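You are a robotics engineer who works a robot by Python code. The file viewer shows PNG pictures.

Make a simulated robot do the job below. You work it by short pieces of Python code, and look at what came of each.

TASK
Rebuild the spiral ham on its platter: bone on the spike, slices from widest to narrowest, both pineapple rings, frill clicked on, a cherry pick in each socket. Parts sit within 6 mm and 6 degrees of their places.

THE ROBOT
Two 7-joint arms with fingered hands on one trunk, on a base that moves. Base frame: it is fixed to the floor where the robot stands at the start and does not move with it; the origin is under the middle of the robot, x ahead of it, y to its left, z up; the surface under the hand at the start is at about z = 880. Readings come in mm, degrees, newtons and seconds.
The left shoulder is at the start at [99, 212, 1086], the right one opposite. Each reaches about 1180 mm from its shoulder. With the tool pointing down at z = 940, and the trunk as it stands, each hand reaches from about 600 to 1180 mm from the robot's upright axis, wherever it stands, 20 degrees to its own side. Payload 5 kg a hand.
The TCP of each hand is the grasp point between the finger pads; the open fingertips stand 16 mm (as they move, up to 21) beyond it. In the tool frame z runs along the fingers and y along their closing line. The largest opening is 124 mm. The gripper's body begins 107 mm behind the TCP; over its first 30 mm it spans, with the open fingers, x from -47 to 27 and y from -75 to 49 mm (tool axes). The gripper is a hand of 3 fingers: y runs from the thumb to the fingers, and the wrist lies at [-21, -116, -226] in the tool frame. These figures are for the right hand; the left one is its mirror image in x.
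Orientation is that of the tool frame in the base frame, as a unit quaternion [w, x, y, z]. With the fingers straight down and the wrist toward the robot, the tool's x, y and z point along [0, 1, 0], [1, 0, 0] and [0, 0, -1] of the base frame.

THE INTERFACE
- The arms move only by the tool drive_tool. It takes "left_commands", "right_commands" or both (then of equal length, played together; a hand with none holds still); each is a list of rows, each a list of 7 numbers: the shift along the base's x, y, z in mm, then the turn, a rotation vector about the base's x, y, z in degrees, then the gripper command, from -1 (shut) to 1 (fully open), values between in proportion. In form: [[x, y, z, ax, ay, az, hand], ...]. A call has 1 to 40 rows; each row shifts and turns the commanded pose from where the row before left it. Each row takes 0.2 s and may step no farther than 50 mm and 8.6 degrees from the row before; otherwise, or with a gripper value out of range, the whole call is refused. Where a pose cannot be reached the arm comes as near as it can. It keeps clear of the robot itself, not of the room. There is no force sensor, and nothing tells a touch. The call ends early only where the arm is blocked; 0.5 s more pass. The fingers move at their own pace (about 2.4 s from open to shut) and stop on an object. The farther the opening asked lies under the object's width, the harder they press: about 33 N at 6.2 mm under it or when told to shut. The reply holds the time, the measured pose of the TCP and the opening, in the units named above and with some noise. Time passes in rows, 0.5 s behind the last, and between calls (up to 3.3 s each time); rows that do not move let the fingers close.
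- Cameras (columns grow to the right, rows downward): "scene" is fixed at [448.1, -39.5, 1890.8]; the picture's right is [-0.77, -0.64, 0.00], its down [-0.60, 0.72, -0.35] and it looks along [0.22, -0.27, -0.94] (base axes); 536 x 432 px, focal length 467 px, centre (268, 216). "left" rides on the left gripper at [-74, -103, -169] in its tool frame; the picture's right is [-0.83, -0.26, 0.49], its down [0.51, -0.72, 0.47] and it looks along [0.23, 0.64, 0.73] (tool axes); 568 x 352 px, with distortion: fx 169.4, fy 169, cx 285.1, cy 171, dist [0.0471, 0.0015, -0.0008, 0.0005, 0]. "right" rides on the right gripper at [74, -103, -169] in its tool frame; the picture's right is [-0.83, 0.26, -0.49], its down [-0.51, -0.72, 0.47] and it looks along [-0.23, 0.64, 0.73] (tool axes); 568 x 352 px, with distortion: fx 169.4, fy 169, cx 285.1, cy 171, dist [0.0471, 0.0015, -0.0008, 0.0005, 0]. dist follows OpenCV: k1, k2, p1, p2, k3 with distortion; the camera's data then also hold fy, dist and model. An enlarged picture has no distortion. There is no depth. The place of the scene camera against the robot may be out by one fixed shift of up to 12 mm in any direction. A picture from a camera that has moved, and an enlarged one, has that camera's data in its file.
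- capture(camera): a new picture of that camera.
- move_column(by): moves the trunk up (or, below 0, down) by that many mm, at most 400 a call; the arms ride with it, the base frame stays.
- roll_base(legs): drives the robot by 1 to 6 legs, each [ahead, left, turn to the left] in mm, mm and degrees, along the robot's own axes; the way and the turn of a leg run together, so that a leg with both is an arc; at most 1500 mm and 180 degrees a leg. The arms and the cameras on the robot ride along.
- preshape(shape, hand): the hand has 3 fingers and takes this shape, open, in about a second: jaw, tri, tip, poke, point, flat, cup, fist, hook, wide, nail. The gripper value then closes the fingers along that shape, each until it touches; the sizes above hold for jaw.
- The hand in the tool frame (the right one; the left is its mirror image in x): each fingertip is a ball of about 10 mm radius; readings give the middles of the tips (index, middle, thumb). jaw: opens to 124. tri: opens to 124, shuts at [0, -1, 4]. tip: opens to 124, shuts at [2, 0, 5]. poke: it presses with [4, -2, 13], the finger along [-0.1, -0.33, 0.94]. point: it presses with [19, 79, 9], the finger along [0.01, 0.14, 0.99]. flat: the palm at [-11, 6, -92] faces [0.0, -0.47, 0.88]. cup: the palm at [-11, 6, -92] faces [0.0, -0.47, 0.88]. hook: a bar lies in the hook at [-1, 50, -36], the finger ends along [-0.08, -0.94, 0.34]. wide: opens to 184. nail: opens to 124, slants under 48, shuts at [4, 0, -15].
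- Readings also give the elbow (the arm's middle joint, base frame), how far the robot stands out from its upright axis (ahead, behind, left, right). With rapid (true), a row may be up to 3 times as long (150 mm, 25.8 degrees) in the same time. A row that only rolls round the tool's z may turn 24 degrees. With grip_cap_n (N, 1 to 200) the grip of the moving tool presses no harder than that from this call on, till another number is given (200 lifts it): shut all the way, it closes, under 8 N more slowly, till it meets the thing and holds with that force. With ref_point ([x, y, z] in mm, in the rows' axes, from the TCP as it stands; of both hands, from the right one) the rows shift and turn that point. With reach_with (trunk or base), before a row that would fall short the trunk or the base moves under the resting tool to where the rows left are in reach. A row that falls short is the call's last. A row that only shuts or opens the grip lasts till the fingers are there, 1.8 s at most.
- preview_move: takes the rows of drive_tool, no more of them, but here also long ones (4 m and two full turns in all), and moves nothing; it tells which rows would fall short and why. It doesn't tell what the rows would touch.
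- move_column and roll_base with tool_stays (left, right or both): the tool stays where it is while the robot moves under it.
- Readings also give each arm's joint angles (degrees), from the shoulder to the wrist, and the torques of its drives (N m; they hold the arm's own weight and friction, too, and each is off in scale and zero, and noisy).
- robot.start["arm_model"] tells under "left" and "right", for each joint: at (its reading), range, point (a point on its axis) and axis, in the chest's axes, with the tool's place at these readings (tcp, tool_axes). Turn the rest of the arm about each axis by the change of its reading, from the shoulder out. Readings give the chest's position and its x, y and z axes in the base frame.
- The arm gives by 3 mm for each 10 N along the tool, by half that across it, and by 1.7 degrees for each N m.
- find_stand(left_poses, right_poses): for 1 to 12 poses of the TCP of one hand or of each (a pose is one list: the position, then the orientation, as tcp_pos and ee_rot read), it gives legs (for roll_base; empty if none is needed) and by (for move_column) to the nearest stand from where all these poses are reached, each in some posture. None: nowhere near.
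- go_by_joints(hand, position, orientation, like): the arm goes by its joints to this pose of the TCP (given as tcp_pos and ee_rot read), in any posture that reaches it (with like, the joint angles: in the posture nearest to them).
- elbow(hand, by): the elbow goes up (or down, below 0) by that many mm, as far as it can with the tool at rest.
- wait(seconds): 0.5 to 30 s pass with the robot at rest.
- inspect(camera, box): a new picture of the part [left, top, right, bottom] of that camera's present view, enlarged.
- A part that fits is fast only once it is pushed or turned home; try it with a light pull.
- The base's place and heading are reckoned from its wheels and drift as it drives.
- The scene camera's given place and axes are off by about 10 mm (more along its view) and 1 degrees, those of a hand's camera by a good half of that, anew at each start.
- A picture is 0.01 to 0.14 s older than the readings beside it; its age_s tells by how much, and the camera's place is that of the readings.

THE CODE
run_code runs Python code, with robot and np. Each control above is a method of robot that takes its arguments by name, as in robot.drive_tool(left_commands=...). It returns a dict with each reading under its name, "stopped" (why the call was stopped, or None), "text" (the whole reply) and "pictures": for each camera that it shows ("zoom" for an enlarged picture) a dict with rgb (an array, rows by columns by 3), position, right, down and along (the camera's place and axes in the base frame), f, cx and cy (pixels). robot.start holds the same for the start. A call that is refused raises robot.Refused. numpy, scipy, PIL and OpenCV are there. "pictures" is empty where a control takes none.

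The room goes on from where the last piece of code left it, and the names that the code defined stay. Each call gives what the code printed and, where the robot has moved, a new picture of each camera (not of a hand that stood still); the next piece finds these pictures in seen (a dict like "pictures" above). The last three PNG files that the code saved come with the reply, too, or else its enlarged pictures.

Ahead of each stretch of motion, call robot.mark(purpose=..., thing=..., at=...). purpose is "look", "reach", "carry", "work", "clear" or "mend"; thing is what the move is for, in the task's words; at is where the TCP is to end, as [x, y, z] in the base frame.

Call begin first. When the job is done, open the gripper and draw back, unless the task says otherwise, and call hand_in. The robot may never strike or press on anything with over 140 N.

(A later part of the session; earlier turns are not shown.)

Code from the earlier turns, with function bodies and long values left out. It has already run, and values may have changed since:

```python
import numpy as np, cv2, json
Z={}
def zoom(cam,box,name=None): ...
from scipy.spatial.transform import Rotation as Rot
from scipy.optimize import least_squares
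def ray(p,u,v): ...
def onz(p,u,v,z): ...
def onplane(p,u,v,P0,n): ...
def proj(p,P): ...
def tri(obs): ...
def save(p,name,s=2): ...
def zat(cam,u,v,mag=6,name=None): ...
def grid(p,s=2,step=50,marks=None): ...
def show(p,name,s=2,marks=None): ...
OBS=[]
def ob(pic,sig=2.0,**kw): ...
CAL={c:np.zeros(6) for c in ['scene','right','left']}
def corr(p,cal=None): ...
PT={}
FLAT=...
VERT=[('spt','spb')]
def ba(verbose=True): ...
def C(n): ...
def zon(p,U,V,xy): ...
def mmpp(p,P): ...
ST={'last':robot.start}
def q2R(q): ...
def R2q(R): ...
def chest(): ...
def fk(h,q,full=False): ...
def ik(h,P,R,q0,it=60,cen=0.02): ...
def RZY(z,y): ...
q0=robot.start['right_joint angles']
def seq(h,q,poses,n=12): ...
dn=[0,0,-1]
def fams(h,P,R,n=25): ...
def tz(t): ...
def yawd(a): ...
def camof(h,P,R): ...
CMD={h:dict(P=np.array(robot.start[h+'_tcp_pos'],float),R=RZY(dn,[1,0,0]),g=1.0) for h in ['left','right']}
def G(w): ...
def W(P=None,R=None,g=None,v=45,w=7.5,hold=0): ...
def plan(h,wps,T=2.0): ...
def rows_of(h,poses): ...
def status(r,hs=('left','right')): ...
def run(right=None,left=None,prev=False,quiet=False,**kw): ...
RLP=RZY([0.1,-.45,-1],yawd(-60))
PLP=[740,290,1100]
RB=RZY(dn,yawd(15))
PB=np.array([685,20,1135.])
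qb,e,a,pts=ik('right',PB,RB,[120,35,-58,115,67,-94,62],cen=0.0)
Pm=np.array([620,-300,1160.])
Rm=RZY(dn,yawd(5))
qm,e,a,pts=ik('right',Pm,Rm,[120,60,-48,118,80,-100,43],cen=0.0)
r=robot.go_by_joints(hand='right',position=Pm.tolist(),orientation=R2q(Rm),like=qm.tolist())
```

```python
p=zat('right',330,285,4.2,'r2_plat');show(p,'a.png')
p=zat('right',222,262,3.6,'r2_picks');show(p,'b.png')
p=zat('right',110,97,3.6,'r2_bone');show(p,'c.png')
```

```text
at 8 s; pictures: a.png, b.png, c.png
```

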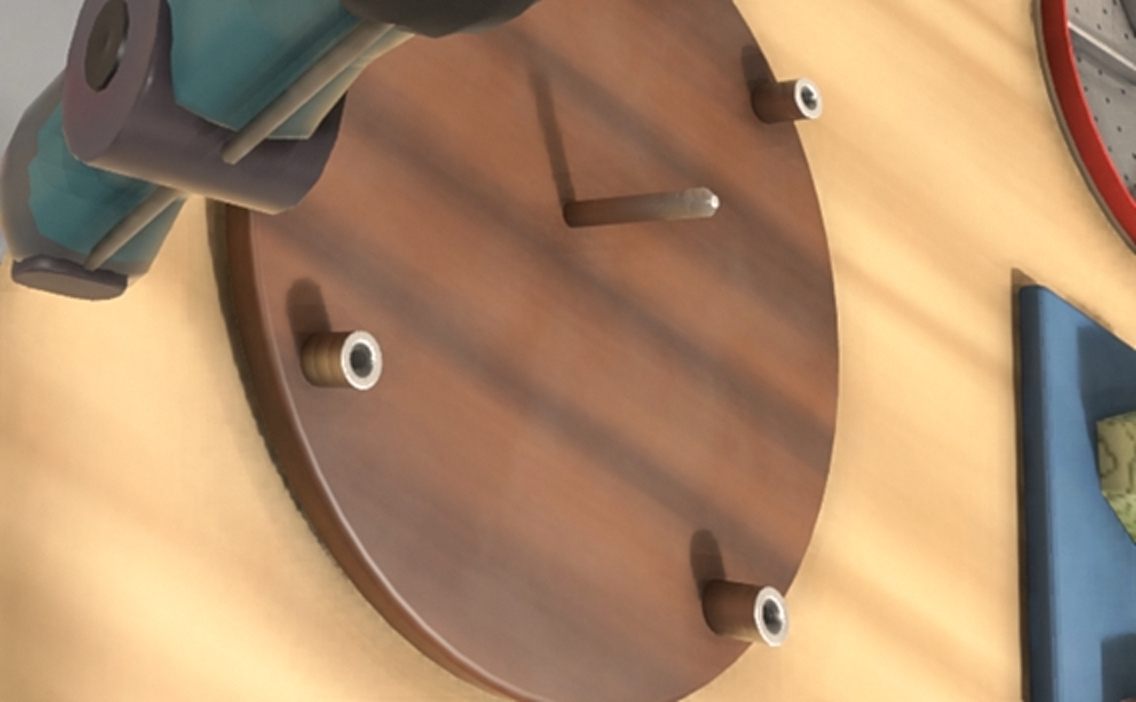

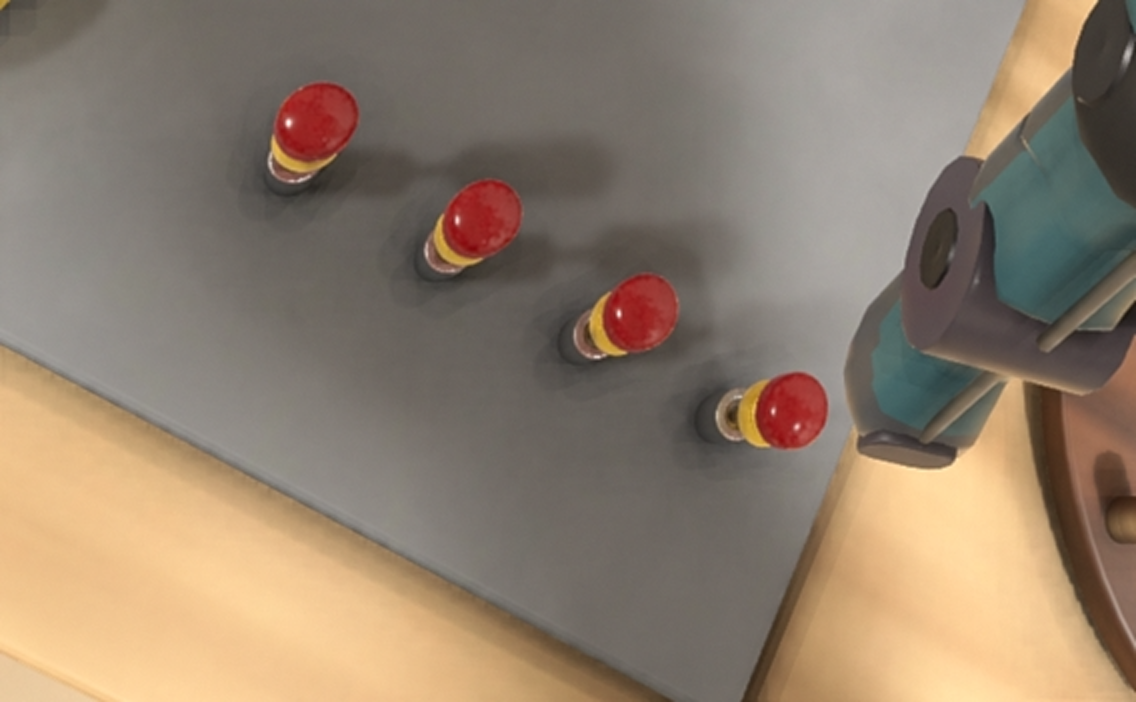

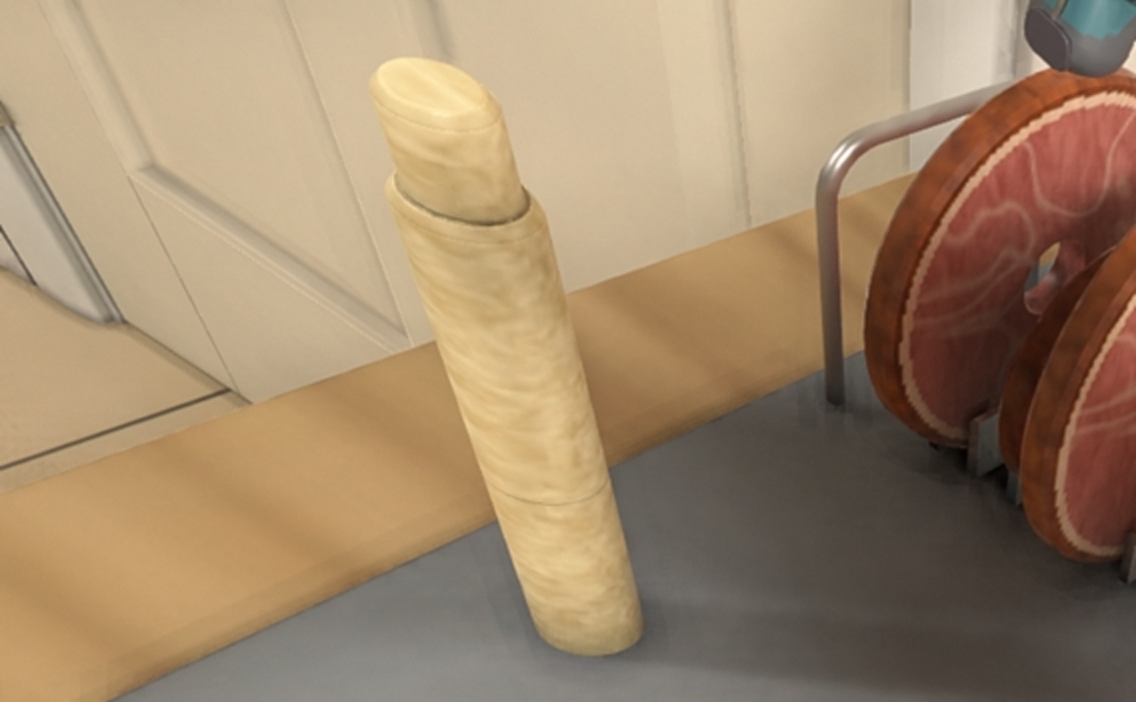

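```python
ob('r2_plat',spt=(716,202),spb=(574,214),sB=(808,99),sC=(361,360),sD=(771,616))
ob('r2_picks',3,h4=(738,416))
ob('r2_bone',3,bt=(430,88),bb=(592,628),hl=(836,400));ob('r_bone6',3,hl=(1008,301));ob('s_bone',3,bt=(281,314))
FLAT[0].append('hl');VERT.append(('bt','bb'))
ba()
p=zat('right',232,125,2.6,'r2_rack');show(p,'a.png')
p=zat('right',100,188,3.4,'r2_rings');show(p,'b.png')
p=zat('right',245,305,6,'r2_c1');show(p,'c.png')
```

```text
scene [-10.88  -2.66  -3.94  -0.36   0.87  -0.64] sd [4.71 4.04 4.27 0.16 0.2  0.14]
right [-2.    5.57 -1.55 -0.01  0.46 -0.01] sd [3.23 3.7  3.92 0.17 0.13 0.1 ]
left [-2.53 -2.92  1.21  0.61 -0.17  0.22] sd [3.67 3.52 3.97 0.49 0.44 0.41]
R1 [584.8 -86.3 905.8] sd [3.6 3.4 4.5]
bb [700.1  37.2 886.1] sd [3.6 3.4 4.4]
bt [ 700.    37.2 1073. ] sd [3.6 3.4 4.3]
c1 [ 518.6 -402.9  885.9] sd [3.7 3.5 4.4]
c3 [ 984.  -411.1  885.7] sd [4.6 4.1 4.4]
d6b [ 904.7 -173.5  927.5] sd [5.1 3.9 7.9]
d6f [ 825.4 -172.3  927.5] sd [4.4 3.8 7.8]
d7b [ 904.  -139.3  930.6] sd [5.1 3.8 8. ]
d7f [ 825.3 -138.4  930.6] sd [4.4 3.7 8. ]
d8b [ 905.5 -106.2  928.6] sd [5.5 3.7 8.9]
d8f [ 826.  -105.   928.6] sd [4.5 3.6 8.9]
d9b [905.  -72.1 931.7] sd [5.1 3.7 7.9]
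d9f [826.1 -71.3 931.7] sd [4.4 3.6 7.9]
d9mb [904.4 -90.1 931.7] sd [5.2 3.7 7.9]
d9mf [825.9 -88.  931.7] sd [4.4 3.6 7.9]
h1 [ 585.7 -209.8  906.1] sd [3.6 3.4 4.3]
h2 [ 584.6 -260.2  906.1] sd [3.7 3.4 4.3]
h3 [ 583.5 -310.5  906. ] sd [3.7 3.4 4.3]
h4 [ 582.6 -360.8  906. ] sd [3.7 3.5 4.3]
hf [ 818.8 -393.5  886. ] sd [4.2 3.9 4.4]
hl [829.2  66.2 885.9] sd [4.  3.8 4.4]
sA [ 776.  -511.4  916.8] sd [4.2 3.8 4.3]
sB [ 771.3 -673.8  916.9] sd [4.3 4.1 4.3]
sC [ 613.6 -506.7  916.9] sd [3.9 3.7 4.3]
sD [ 608.8 -669.   916.8] sd [4.1 4.1 4.3]
spb [ 692.6 -590.6  895.9] sd [4.1 3.8 4.3]
spt [ 692.5 -590.7  960.2] sd [4.1 3.8 4.3]
rms mm 0.5663613629185908
[('h1', 's_picks', [-0.8, -1.6]), ('h2', 's_picks', [-0.3, -0.9]), ('h1', 'r_picks6', [-0.6, 0.7]), ('c1', 'r_corner', [0.8, -0.7]), ('c3', 'r_end6', [-0.1, -1.4]), ('bb', 'r_bone6', [1.0, 1.3])]
at 8 s; pictures: a.png, b.png, c.png
```

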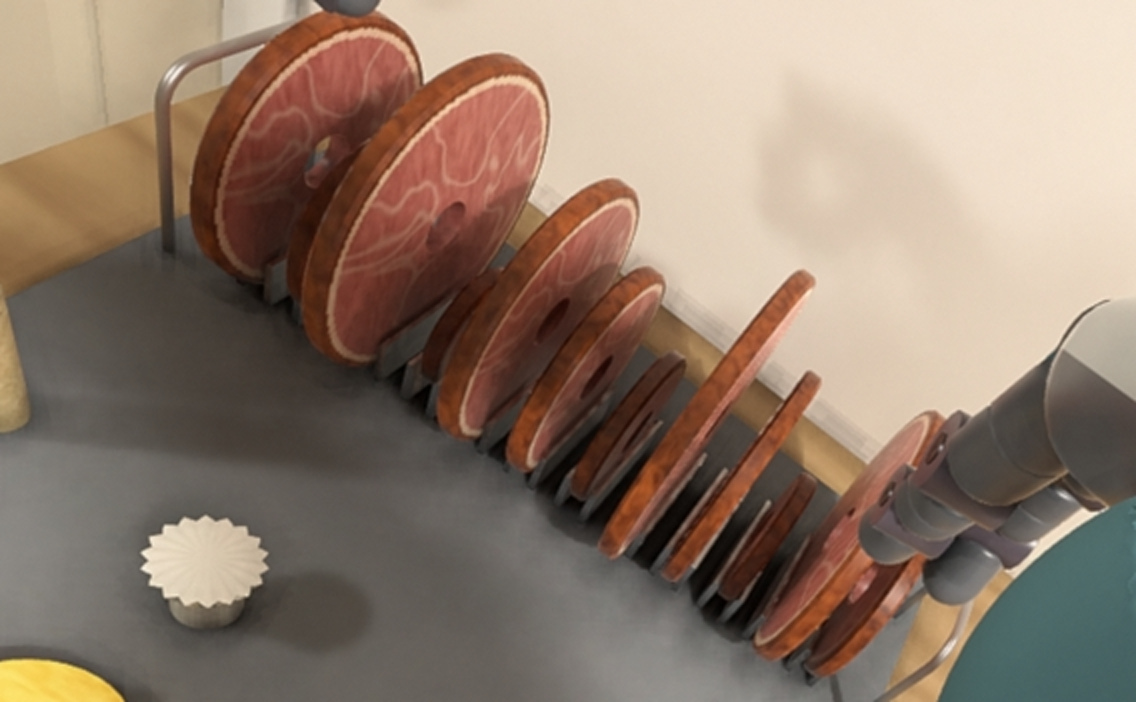

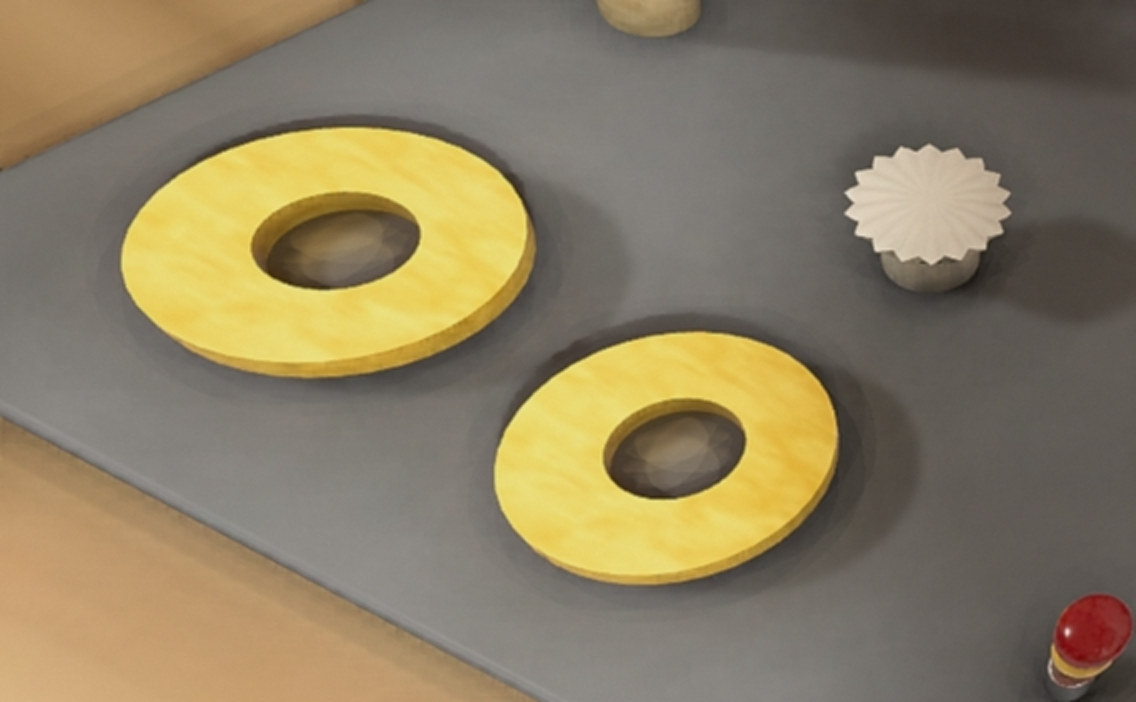

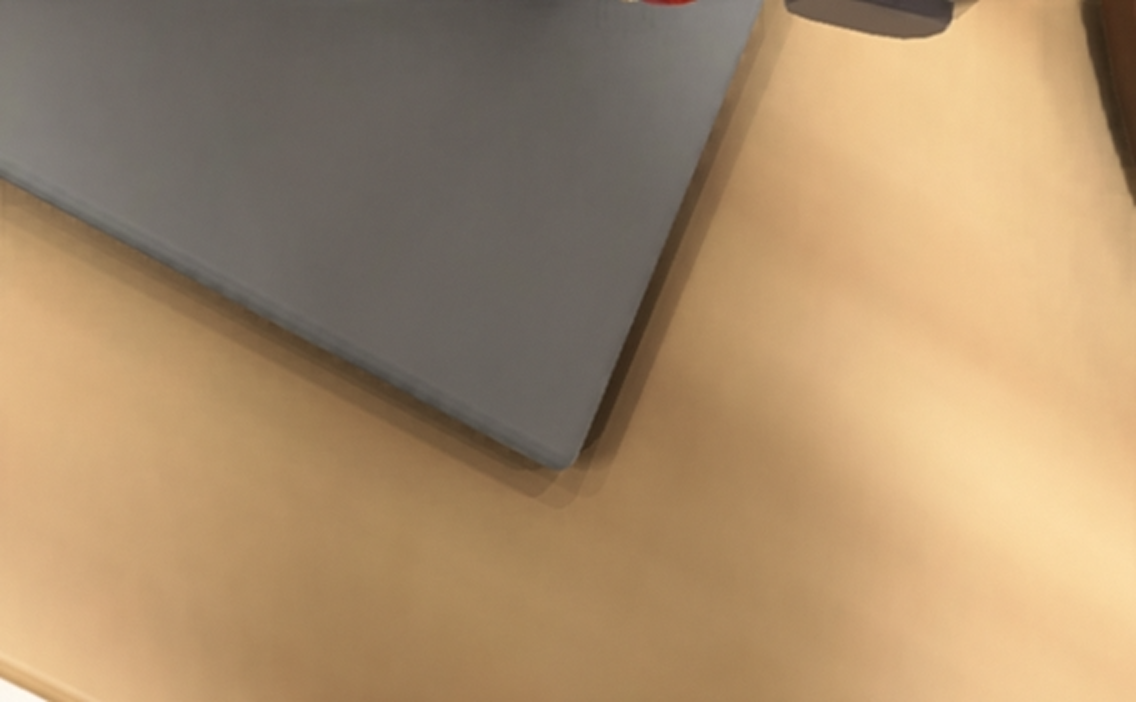

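```python
ob('r2_c1',3,c1=(562,454));ob('r2_rings',3,R1=(675,447),R2=(337,238),ft=(928,203));ob('s_rings',R2=(390,651),ft=(394,172))
FLAT.append(['R1','R2'])
ba(False);print(CAL)
def toolpose(h,r=None):
    r=r or ST['last'];return np.array(r[h+'_tcp_pos'],float),q2R(r[h+'_ee_rot'])
def tipsW(h,r=None):
    r=r or ST['last'];P,R=toolpose(h,r);return np.array(r[h+'_fingertips'])@R.T+P
def ballpts(p,X,rad=10,n=40):
    d=X-p['position'];d/=np.linalg.norm(d);a=np.cross(d,[0.1,0.2,1]);a/=np.linalg.norm(a);b=np.cross(d,a);t=np.linspace(0,2*np.pi,n,endpoint=False)
    return proj(p,X+rad*(np.outer(np.cos(t),a)+np.outer(np.sin(t),b)))
T=tipsW('right')
p=zat('right',305,160,6,'r2_tips');pc=corr(p);show(p,'a.png',marks=[ballpts(pc,X) for X in T])
p=zat('right',280,260,6,'r2_th');pc=corr(p);show(p,'b.png',marks=[ballpts(pc,X) for X in T])
p=zat('scene',285,185,5,'s2_tips');pc=corr(p);show(p,'c.png',marks=[ballpts(pc,X) for X in T])
```

```text
{'scene': array([-11.1,  -1.5,  -5.4,  -0.3,   0.9,  -0.6]), 'right': array([-1.8,  5.8, -1.4, -0.1,  0.4, -0. ]), 'left': array([-2.7, -2.9,  1.3,  0.6, -0.2,  0.3])}
at 8 s; pictures: a.png, b.png, c.png
```

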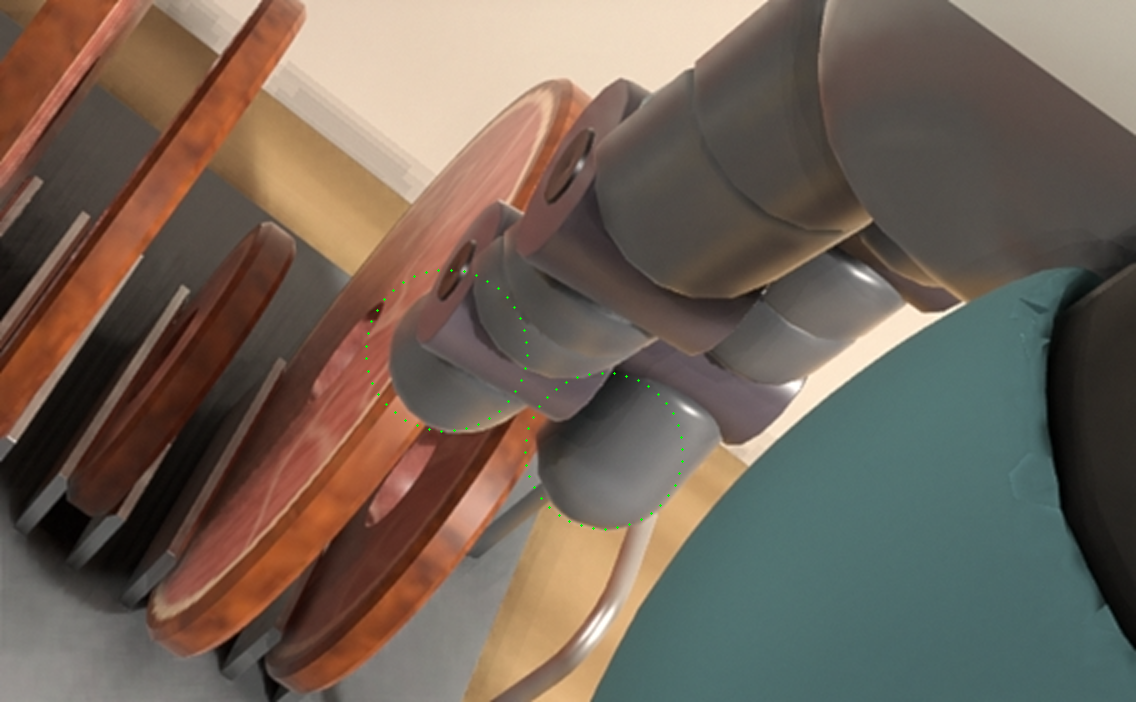

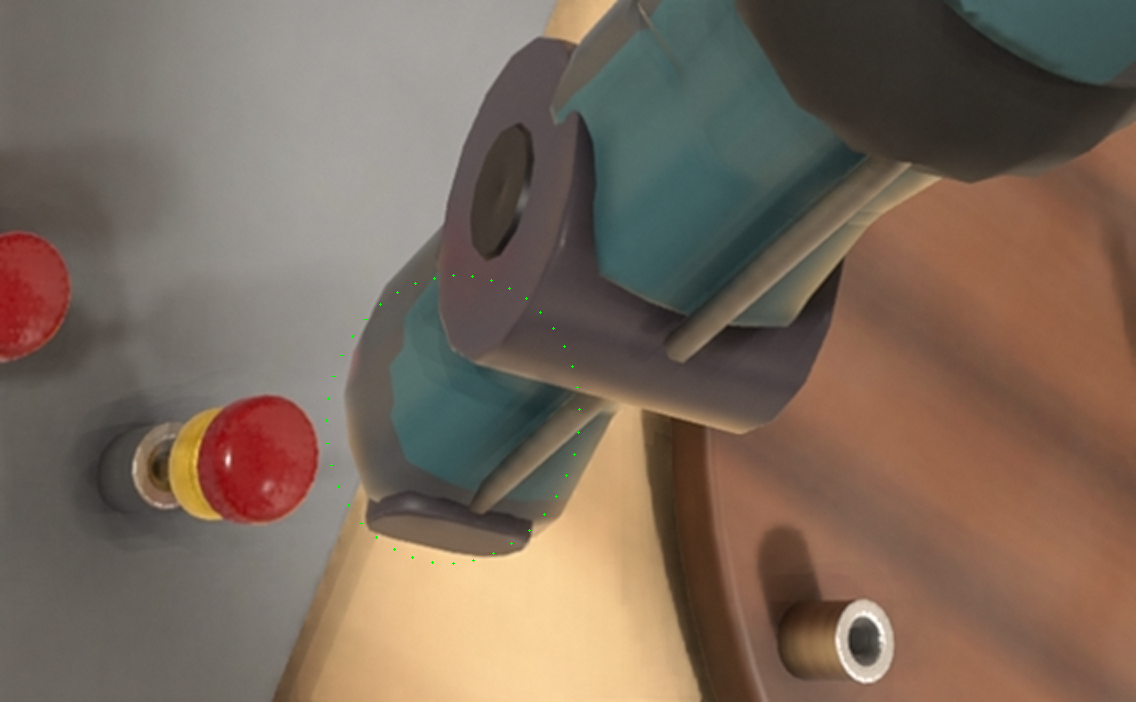

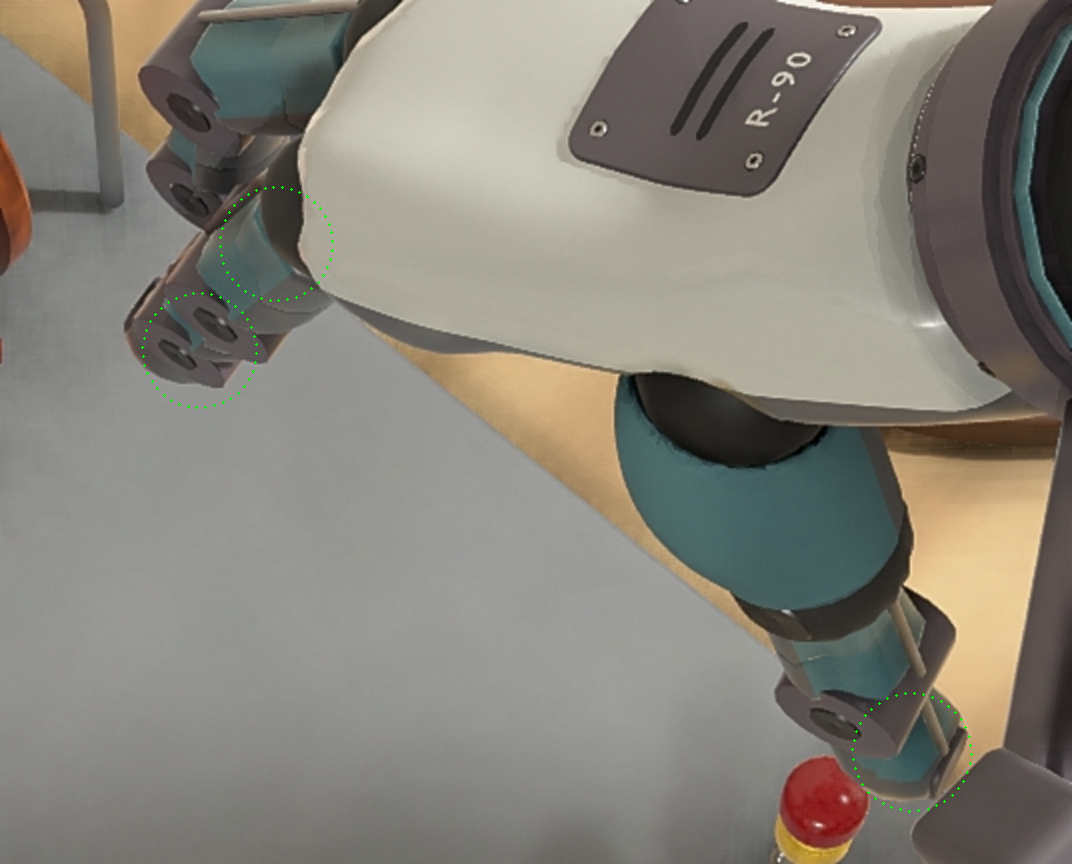

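```python
RB=RZY(dn,yawd(20))
B=PT['bt'].copy();print(B)
PG=np.array([B[0],B[1],0])+3*RB[:,0]
pl=plan('left',[W([850,60,1135],RZY([0,-.1,-1],yawd(-18))),W(PLP,RLP)])
pr=plan('right',[W(hold=2),W(PG+[-12,-60,1130],RZY(dn,yawd(17)),G(75),v=40),W(PG+[0,0,1108],RB,G(70),v=25)])
r=run(right=pr,left=pl,prev=True)
if 'short' not in r['text']:
    robot.mark(purpose='reach',thing='bone',at=(PG+[0,0,1035]).tolist())
    r=run(right=pr,left=pl)
```

```text
[ 700.6   38.1 1071. ]
14 rows; every row is in reach
left fingertips at the last pose, as now bent (base frame): [[768.0, 230.0, 1126.0], [790.0, 242.0, 1122.0], [703.0, 345.0, 1070.0]]
right fingertips at the last pose, as now bent (base frame): [[763.0, 74.0, 1104.0], [773.0, 50.0, 1103.0], [632.0, 16.0, 1106.0]]
14 rows
right P [ 698.9   40.6 1107.6] err [-0.71 -0.33 -0.4 ] rot err [-0.19  0.13 -0.21] w 70.3
   q [146.  32. -82. 110.  80. -83.  60.] elbow [497.1, -438.8, 1234.6] tips [[8.4, 43.5, 5.2], [-14.5, 45.6, 3.7], [-0.9, -47.0, 4.2]]
left P [ 739.3  290.5 1100.6] err [-0.7  0.5  0.6] rot err [ 0.04 -0.15 -0.01] w 123.9
   q [ 91.  45.  -9.  98.  98. -90. -17.] elbow [398.8, 545.7, 917.0] tips [[-8.5, 70.8, 4.6], [15.5, 70.4, 5.5], [0.6, -71.9, 2.1]]
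t 11.6 stopped None chest [83.3, -0.9, 1099.2]
at 12 s; pictures: scene, right, left
```

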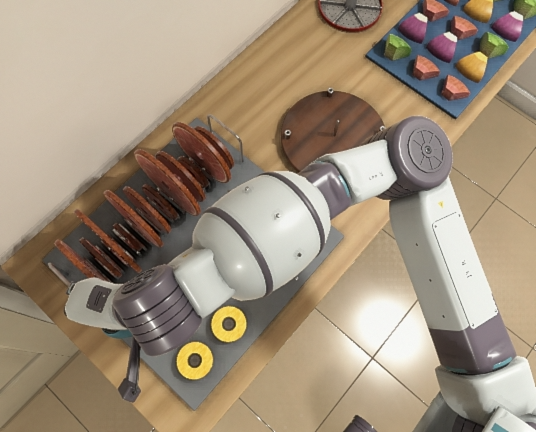

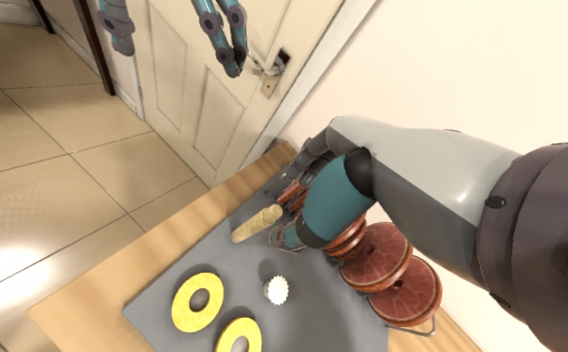

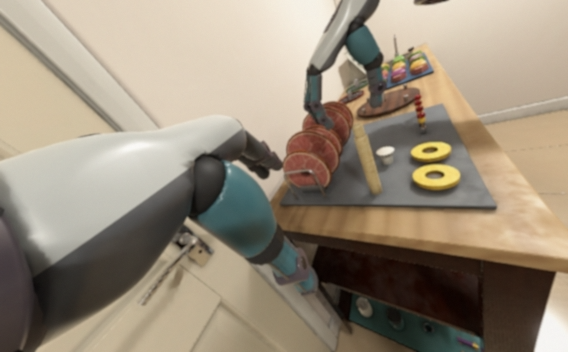

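```python
T=tipsW('right')
p=zat('right',258,224,5,'r3_bone');pc=corr(p);show(p,'a.png',marks=[ballpts(pc,PT['bt'],2,8),ballpts(pc,PT['bb'],2,8)])
p=zat('left',372,150,3.2,'l3_bone');pc=corr(p);show(p,'b.png',marks=[ballpts(pc,X) for X in T])
p=zat('right',205,310,4,'r3_rings');pc=corr(p);show(p,'c.png')
```

```text
at 12 s; pictures: a.png, b.png, c.png
```

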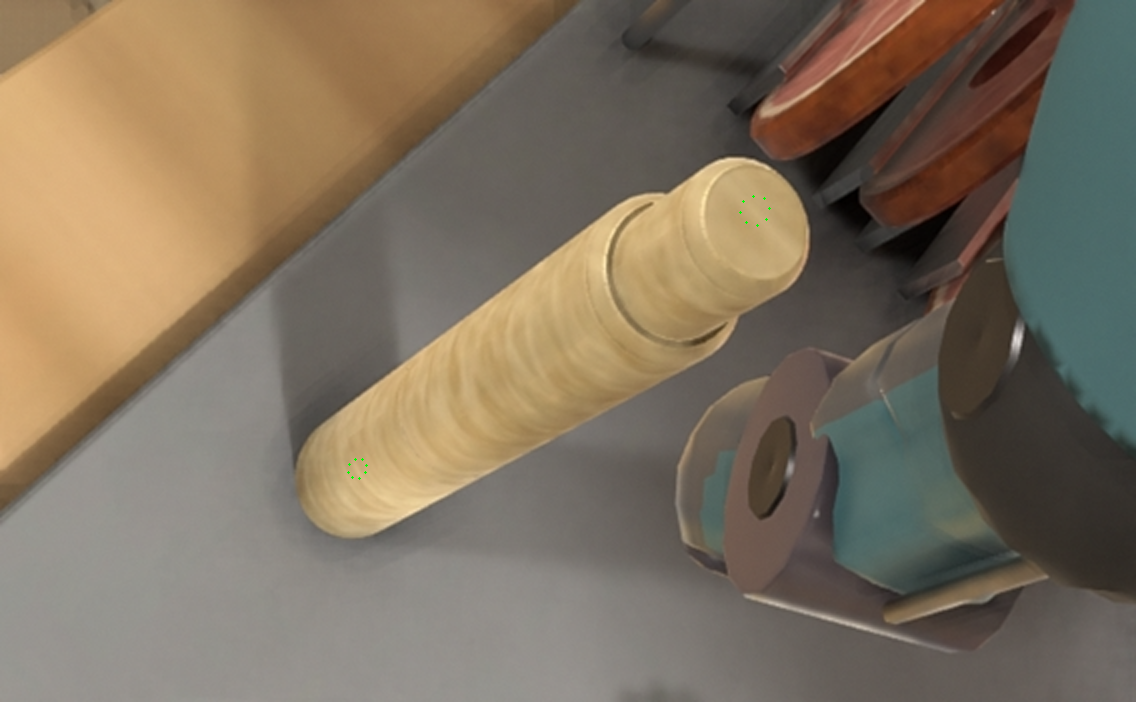

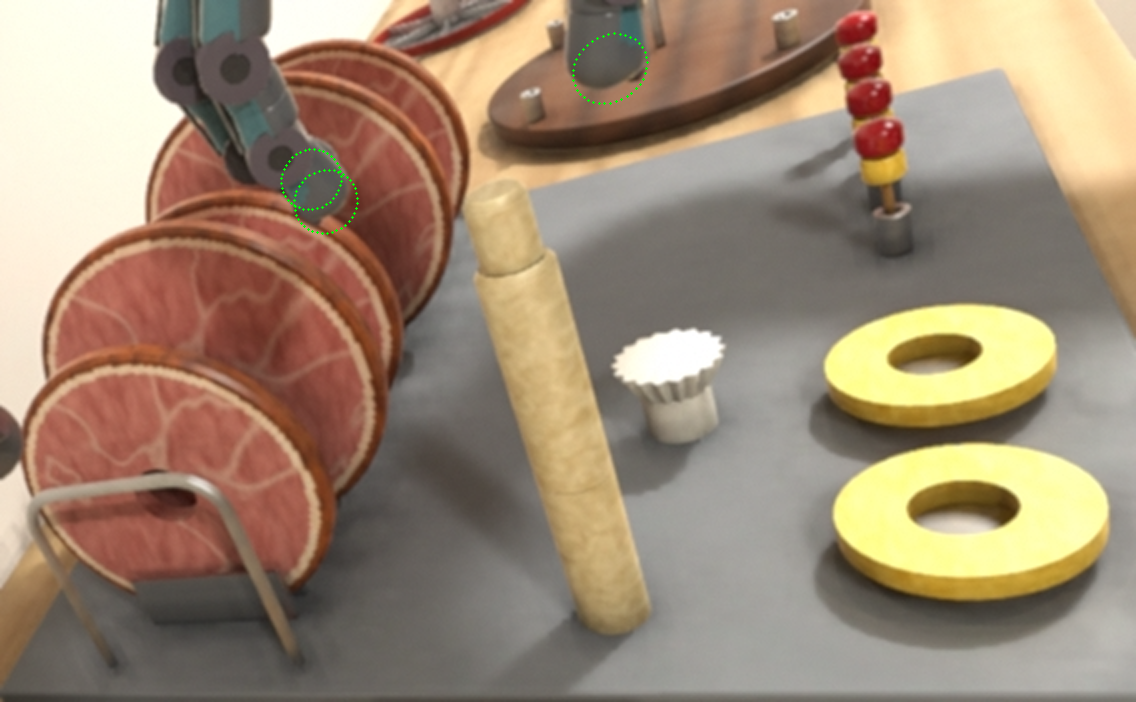

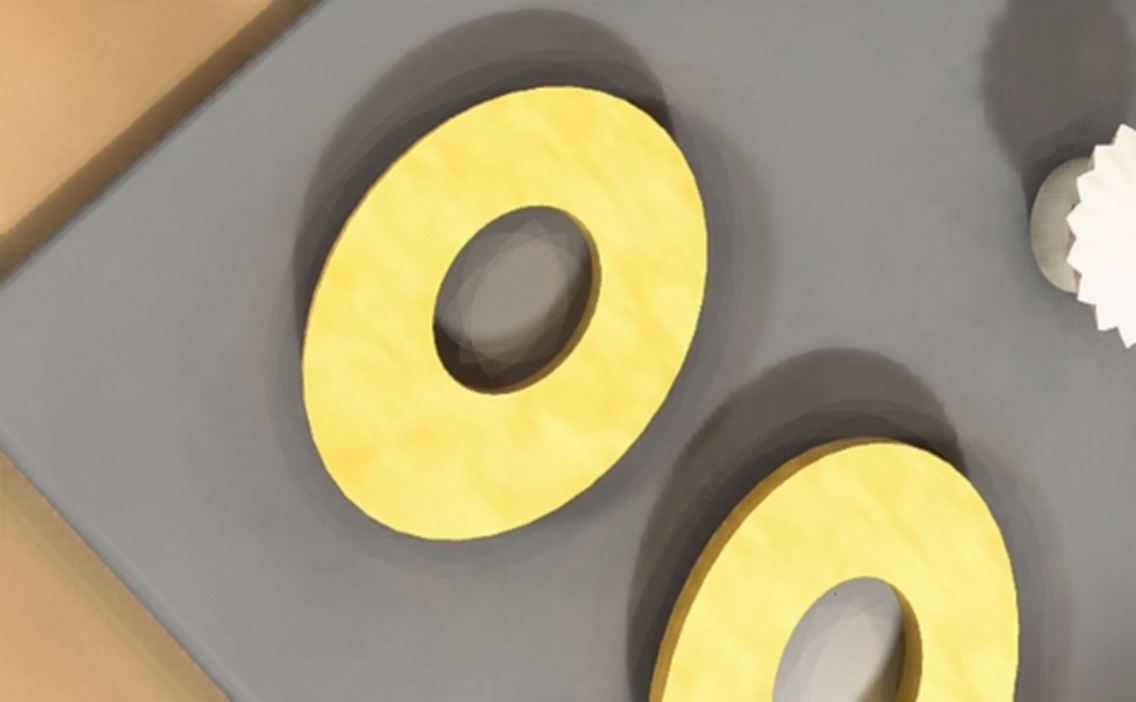

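```python
p=zat('scene',105,240,4.2,'s3_rackL');show(p,'a.png')
p=zat('left',315,152,3.2,'l3_rack');show(p,'b.png')
p=zat('left',445,170,4,'l3_rings');show(p,'c.png')
p=zat('scene',150,195,4.2,'s3_rackM');p=zat('scene',195,158,4.6,'s3_rackR');p=zat('right',385,275,3,'r3_rack')
```

```text
at 12 s; pictures: a.png, b.png, c.png
```

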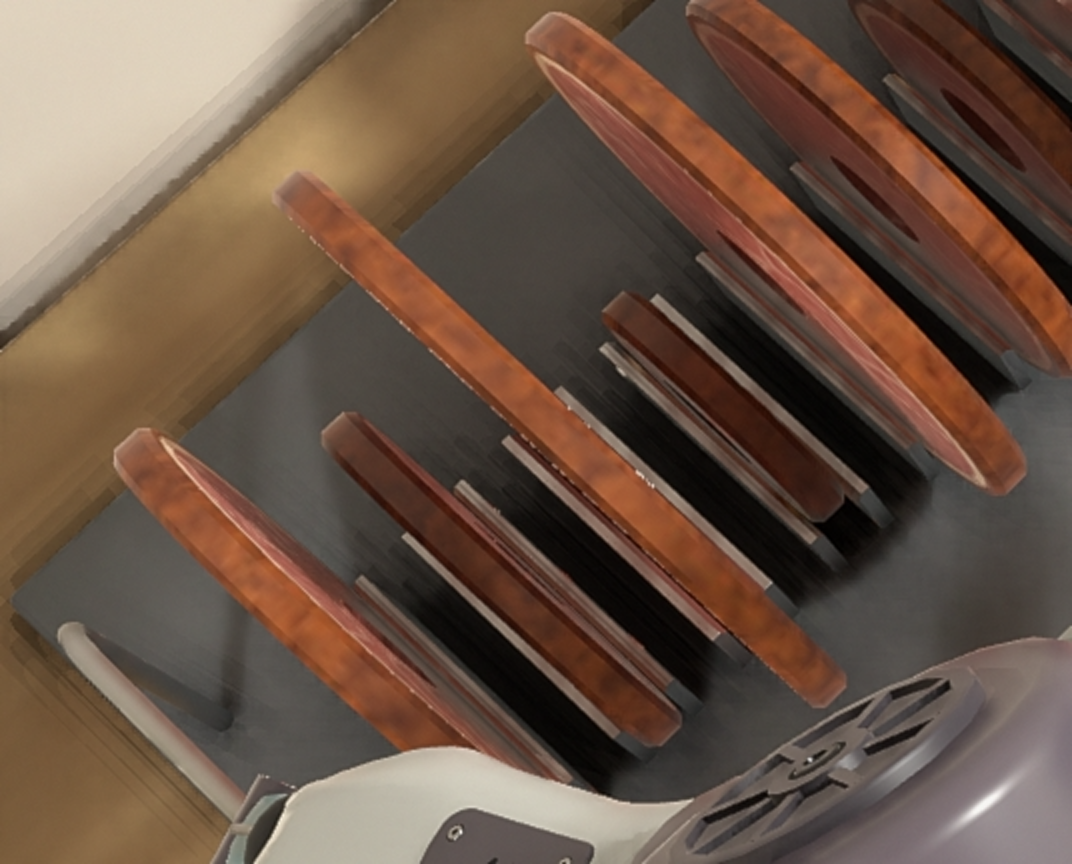

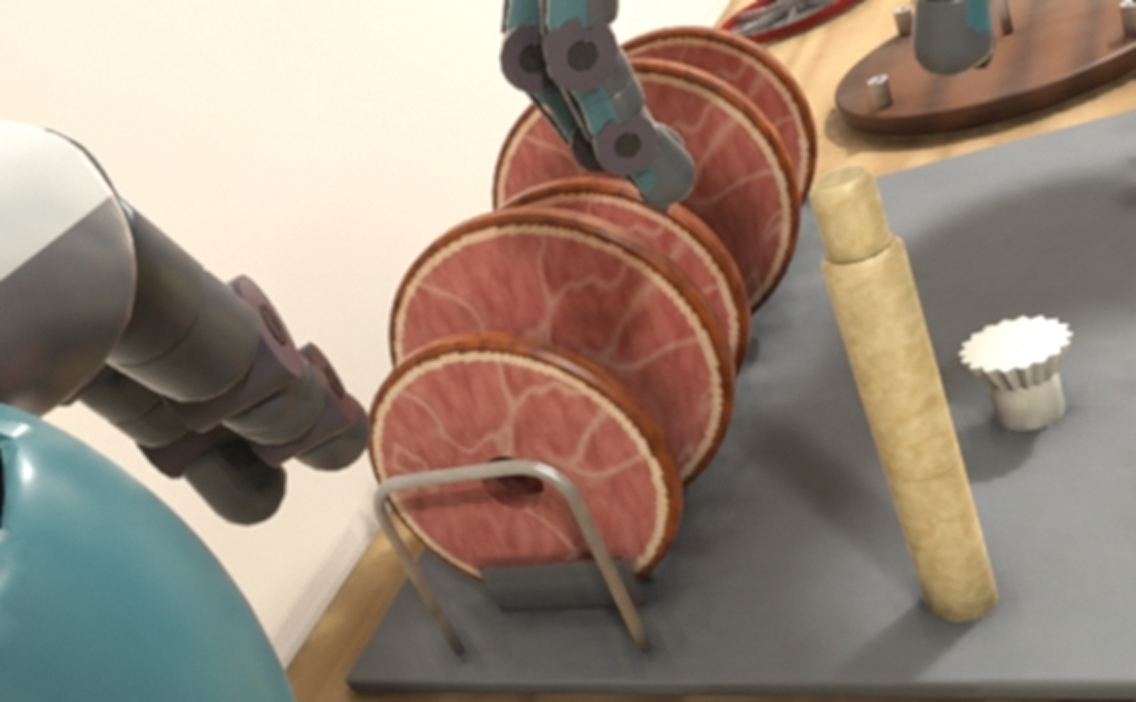

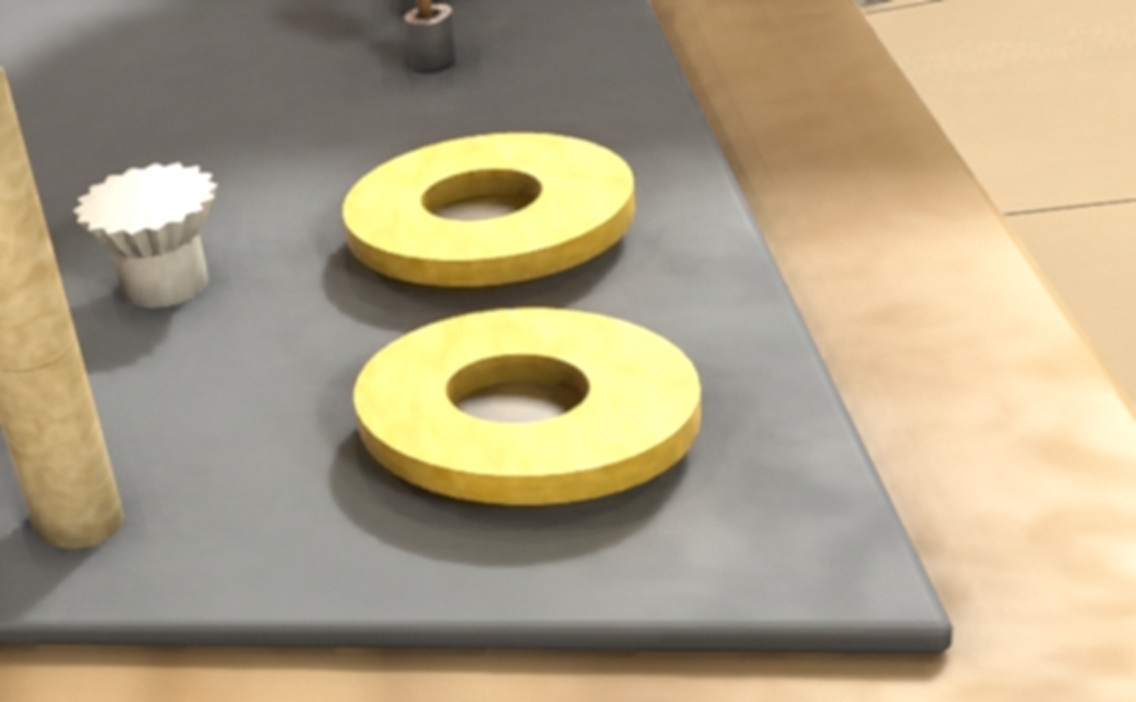

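```python
ob('r3_bone',3,bt=(755,220),bb=(355,475),hl=(637,38))
ob('r3_rings',3,R2=(517,299))
ob('l3_bone',2.5,bt=(496,193),bb=(615,614),hl=(297,659),hl2=(111,663),R1=(935,354),R2=(964,506),ft=(669,356),h1=(892,210),sA=(530,93),sB=(554,24),sC=(785,15),c1=(1002,71))
ob('l3_rings',2.5,R1=(482,194),R2=(518,388),ft=(147,197),h1=(428,15),c2=(945,625))
ob('s_left',2.5,c2=(722,780));ob('s3_rackL',3,hl2=(222,720),c4=(17,600));ob('l3_rack',3,c4=(352,681),hl2=(458,650),hl=(642,647))
FLAT[0]+=['hl2','c2','c4']
KNOWN=[] # (X, pic,u,v,sig_mm)
import inspect as _i
def ba(verbose=True):
    feats=sorted({o[0] for o in OBS})
    for f in feats:
        if f not in PT:
            oo=[(corr(Z[o[1]]),o[2],o[3]) for o in OBS if o[0]==f]
            cams={tuple(np.round(o[0]['position']/20)) for o in oo}
            PT[f]=tri(oo)[0] if len(cams)>1 else onz(*oo[0],900)
    idx={f:i for i,f in enumerate(feats)}
    pics=sorted({o[1] for o in OBS}|{k[1] for k in KNOWN})
    x0=np.concatenate([CAL['scene'],CAL['right'],CAL['left']]+[PT[f] for f in feats])
    def res(x,det=False):
        cal={'scene':x[:6],'right':x[6:12],'left':x[12:18]};P=x[18:].reshape(-1,3)
        cp={n:corr(Z[n],cal) for n in pics}
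        r=[];D=[]
        for f,n,u,v,s in OBS:
            p=cp[n];dist=np.dot(P[idx[f]]-p['position'],p['along'])
            e=proj(p,P[idx[f]])[0]-[u,v]
            s2=np.hypot(s,(0.0 if p['cam']=='scene' else 0.35)*p['f']/dist)
            r+=list(e/s2);D.append((f,n,e*dist/p['f']))
        for X,n,u,v,s in KNOWN:
            p=cp[n];dist=np.dot(X-p['position'],p['along']);e=(proj(p,X)[0]-[u,v])*dist/p['f'];r+=list(e/s);D.append(('known',n,e))
        if det: return D
        r+=list(x[:3]/[10,10,14])+list(x[3:6]/0.8)
        for k in (6,12): r+=list(x[k:k+3]/4)+list(x[k+3:k+6]/0.5)
        for g in FLAT:
            g=[f for f in g if f in idx]
            for f in g[1:]: r.append((P[idx[f],2]-P[idx[g[0]],2])/0.5)
        for a,b in VERT:
            if a in idx and b in idx: r+=list((P[idx[a],:2]-P[idx[b],:2])/0.3)
        return np.array(r)
    s=least_squares(res,x0,loss='soft_l1',f_scale=2,max_nfev=25)
    x=s.x
    CAL['scene'],CAL['right'],CAL['left']=x[:6],x[6:12],x[12:18]
    Cv=np.linalg.pinv(s.jac.T@s.jac);sd=np.sqrt(np.diag(Cv))
    for f in feats: PT[f]=x[18+3*idx[f]:21+3*idx[f]]
    with np.printoptions(precision=2):
        for i,c in enumerate(['scene','right','left']): print(c,CAL[c],'sd',sd[6*i:6*i+6])
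    for f in feats:
        if verbose is True or (verbose and f in verbose): print(f,PT[f],'sd',sd[18+3*idx[f]:21+3*idx[f]])
    D=res(x,True);print('rms mm',np.sqrt(np.mean([np.sum(d[2]**2) for d in D])))
    print([(f,n,e.round(1).tolist()) for f,n,e in D if np.linalg.norm(e)>1.3])
ba(['bt','bb','spt','spb','c1','R1','R2','ft','d9f'])
T=tipsW('right');pc=C('l3_bone');print([proj(pc,X)[0]*2 for X in T])
```

```text
scene [-8.58  1.46 -9.37 -0.37  0.77 -0.75] sd [3.49 2.85 3.5  0.14 0.16 0.08]
right [-4.7   3.18 -7.66 -0.09  0.44 -0.17] sd [1.8  2.51 2.25 0.12 0.12 0.06]
left [-4.56 -1.59  6.75  0.14  0.09  0.25] sd [2.49 2.18 2.07 0.15 0.14 0.12]
R1 [580.3 -82.2 909.3] sd [1.3 1.  3.2]
R2 [584.1  16.6 909.3] sd [1.3 1.  3.2]
bb [695.1  41.2 890.1] sd [1.2 1.1 3.3]
bt [ 695.1   41.2 1076.1] sd [1.2 1.1 3.2]
c1 [ 515.1 -398.1  890.3] sd [1.5 1.  3.3]
d9f [826.8 -67.3 921.6] sd [1.9 1.2 5.7]
ft [671.7 -81.5 928.9] sd [1.3 1.1 3.3]
spb [ 688.6 -585.7  901. ] sd [1.8 1.2 3.6]
spt [ 688.5 -585.7  965.2] sd [1.8 1.2 3.6]
rms mm 0.9305229799436726
[('h1', 's_picks', [-0.4, -2.0]), ('c1', 'r_corner', [0.4, -1.3]), ('c3', 'r_end6', [0.2, -2.0]), ('hl', 'r2_bone', [0.8, 1.7]), ('c1', 'r2_c1', [0.6, 1.5]), ('R2', 'r2_rings', [-0.5, 1.4]), ('hl', 'r3_bone', [-1.4, -0.3]), ('hl', 'l3_bone', [0.1, 1.8]), ('hl2', 'l3_bone', [0.8, 1.3]), ('h1', 'l3_bone', [0.9, 1.6]), ('sB', 'l3_bone', [0.8, -1.3]), ('c1', 'l3_bone', [-0.5, -2.0]), ('c2', 's_left', [0.8, 1.3]), ('c4', 'l3_rack', [-2.0, -3.5]), ('hl2', 'l3_rack', [0.7, 1.4]), ('hl', 'l3_rack', [1.0, 1.4])]
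[array([330.1, 182.7]), array([315. , 160.5]), array([619.6,  46.9])]
at 12 s; pictures: none, as the robot has not moved
```

```python
from scipy.sparse import lil_matrix
def kn(X,pic,U,V,s=1.0): KNOWN.append((np.array(X),pic,U/2,V/2,s))
T=tipsW('right')
kn(T[0],'l3_bone',316,191,1.2);kn(T[2],'l3_bone',603,52,1.5)
P2=np.array([620.4,-299.9,1160.1]);R2_=q2R([0.0,0.676,0.737,0.001]);T2=np.array([[9.1,71.1,3.8],[-16.1,72.6,5.0],[0.0,-71.7,1.9]])@R2_.T+P2
kn(T2[1],'r2_tips',612,455,1.0);kn(T2[0],'r2_tips',462,362,1.2);kn(T2[2],'r2_th',460,415,1.5);kn(T2[2],'s2_tips',903,742,1.5)
VN={}
def vkey(p): return (p['cam'],)+tuple(np.round(np.array(p['position']),1))
def corr2(p,cal=None,vn=None):
    q=corr(p,cal)
    d=(vn if vn is not None else VN).get(vkey(p))
    if d is not None:
        Rn=Rot.from_rotvec(np.radians(d[3:])).as_matrix()
        q['position']=q['position']+d[:3]
        for k in ('right','down','along'): q[k]=Rn@q[k]
    return q
def C(n): return corr2(Z[n])
def ba(verbose=True,sp=0.4,sr=0.08):
    feats=sorted({o[0] for o in OBS})
    for f in feats:
        if f not in PT:
            oo=[(corr(Z[o[1]]),o[2],o[3]) for o in OBS if o[0]==f]
            cams={tuple(np.round(o[0]['position']/20)) for o in oo}
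            PT[f]=tri(oo)[0] if len(cams)>1 else onz(*oo[0],900)
    idx={f:i for i,f in enumerate(feats)};nf=len(feats)
    pics=sorted({o[1] for o in OBS}|{k[1] for k in KNOWN})
    vks=sorted({vkey(Z[n]) for n in pics if Z[n]['cam']!='scene'})
    byp={n:[o for o in OBS if o[1]==n] for n in pics}
    arr={n:(np.array([idx[o[0]] for o in byp[n]],int),np.array([o[2:4] for o in byp[n]]),np.array([o[4] for o in byp[n]])) for n in pics}
    x0=np.concatenate([CAL['scene'],CAL['right'],CAL['left']]+[PT[f] for f in feats]+[VN.get(k,np.zeros(6)) for k in vks])
    def res(x,det=False):
        cal={'scene':x[:6],'right':x[6:12],'left':x[12:18]};P=x[18:18+3*nf].reshape(-1,3);V=x[18+3*nf:].reshape(-1,6);vn=dict(zip(vks,V))
        cp={n:corr2(Z[n],cal,vn) for n in pics}
        r=[];D=[]
        for n in pics:
            ii,uv,s=arr[n]
            if len(ii)==0: continue
            p=cp[n];dist=(P[ii]-p['position'])@p['along'];e=(proj(p,P[ii])-uv)*(dist/p['f'])[:,None]
            r+=list((e/np.hypot(s*dist/p['f'],0.15)[:,None]).ravel())
            if det: D+=[(feats[i],n,ee) for i,ee in zip(ii,e)]
        for X,n,u,v,s in KNOWN:
            p=cp[n];dist=np.dot(X-p['position'],p['along']);e=(proj(p,X)[0]-[u,v])*dist/p['f'];r+=list(e/s);D.append(('known',n,e))
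        if det: return D
        r+=list(x[:3]/[10,10,14])+list(x[3:6]/0.8)
        for k in (6,12): r+=list(x[k:k+3]/4)+list(x[k+3:k+6]/0.5)
        r+=list((V/[sp,sp,sp,sr,sr,sr]).ravel())
        for g in FLAT:
            g=[f for f in g if f in idx]
            for f in g[1:]: r.append((P[idx[f],2]-P[idx[g[0]],2])/0.5)
        for a,b in VERT:
            if a in idx and b in idx: r+=list((P[idx[a],:2]-P[idx[b],:2])/0.3)
        return np.array(r)
    s=least_squares(res,x0,loss='soft_l1',f_scale=1.5,max_nfev=20)
    x=s.x
    CAL['scene'],CAL['right'],CAL['left']=x[:6],x[6:12],x[12:18]
    VN.update(dict(zip(vks,x[18+3*nf:].reshape(-1,6))))
    Cv=np.linalg.pinv(s.jac.T@s.jac);sd=np.sqrt(np.diag(Cv))
    for f in feats: PT[f]=x[18+3*idx[f]:21+3*idx[f]]
    with np.printoptions(precision=2):
        for i,c in enumerate(['scene','right','left']): print(c,CAL[c],'sd',sd[6*i:6*i+6])
        print('view noise max',np.abs(np.array([VN[k] for k in vks])).max(0))
    for f in feats:
        if verbose is True or (verbose and f in verbose): print(f,PT[f],'sd',sd[18+3*idx[f]:21+3*idx[f]])
    D=res(x,True);print('rms mm',np.sqrt(np.mean([np.sum(d[2]**2) for d in D])))
    print([(f,n,e.round(1).tolist()) for f,n,e in D if np.linalg.norm(e)>1.3])
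ba(['bt','bb','spt','spb','c1','R1','R2','ft','d9f'])
with np.printoptions(precision=2):
    for k,v in VN.items(): print(k[0],np.array(k[1:]),v)
for i in range(3):
    r=robot.capture(camera='right');print(r['pictures']['right']['position'],r['pictures']['right']['along'].tolist(),r.get('right_tcp_pos'))
```

```text
scene [-6.15  0.53 -9.14 -0.37  0.74 -0.81] sd [2.82 2.46 1.75 0.14 0.16 0.1 ]
right [-3.51  4.56 -7.59 -0.09  0.37 -0.32] sd [0.86 0.95 1.32 0.13 0.13 0.1 ]
left [-1.16 -1.76  6.69  0.26 -0.08  0.27] sd [1.51 1.29 1.66 0.17 0.17 0.15]
view noise max [0.23 0.17 0.21 0.04 0.15 0.02]
R1 [579.1 -84.1 909.3] sd [0.9 0.9 1.1]
R2 [582.9  14.7 909.2] sd [0.9 0.9 1.1]
bb [693.8  39.4 890.3] sd [0.8 0.8 1.3]
bt [ 693.9   39.5 1075.8] sd [0.8 0.8 1.1]
c1 [ 514.4 -400.   890.7] sd [1.1 1.  1.2]
d9f [827.5 -69.  916.7] sd [1.7 1.  4.9]
ft [670.4 -83.4 929. ] sd [0.9 0.9 1.3]
spb [ 687.6 -586.4  903. ] sd [1.4 1.2 1.9]
spt [ 687.6 -586.4  966.9] sd [1.4 1.2 1.7]
rms mm 0.9723467500454004
[('hl', 'l3_bone', [0.3, 1.9]), ('hl2', 'l3_bone', [0.7, 1.6]), ('sB', 'l3_bone', [1.2, -0.8]), ('c1', 'l3_bone', [-0.5, -1.8]), ('c4', 'l3_rack', [-2.0, -3.0]), ('hl2', 'l3_rack', [0.7, 1.7]), ('hl', 'l3_rack', [1.2, 1.5]), ('bb', 'r2_bone', [-0.2, -1.8]), ('c2', 's_left', [0.3, 1.5]), ('h1', 's_picks', [-0.5, -2.4]), ('h2', 's_picks', [-0.1, -1.5]), ('known', 'l3_bone', [2.2, -1.5]), ('known', 'l3_bone', [2.7, -0.5]), ('known', 'r2_th', [1.2, -2.5]), ('known', 's2_tips', [-2.0, -0.8])]
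left [ 610.2  401.1 1221.9] [ 0.01 -0.11  0.08 -0.03 -0.   -0.  ]
left [ 759.2 -108.3 1291.4] [-0.08  0.06 -0.05  0.02  0.02 -0.01]
right [ 381.1 -422.3 1312.3] [ 0.15  0.08  0.21 -0.04 -0.15 -0.  ]
right [ 510.9 -234.7 1329.4] [-0.   -0.17 -0.04 -0.01  0.06 -0.01]
right [ 578.1   73.8 1275.7] [-0.23  0.04 -0.16  0.02  0.05  0.02]
[ 578.1   73.8 1275.7] [0.6799, -0.0013, -0.7332] None
[ 578.1   73.8 1275.7] [0.6799, -0.0013, -0.7332] None
[ 578.1   73.8 1275.7] [0.6799, -0.0013, -0.7332] None
at 12 s; pictures: none, as the robot has not moved
```

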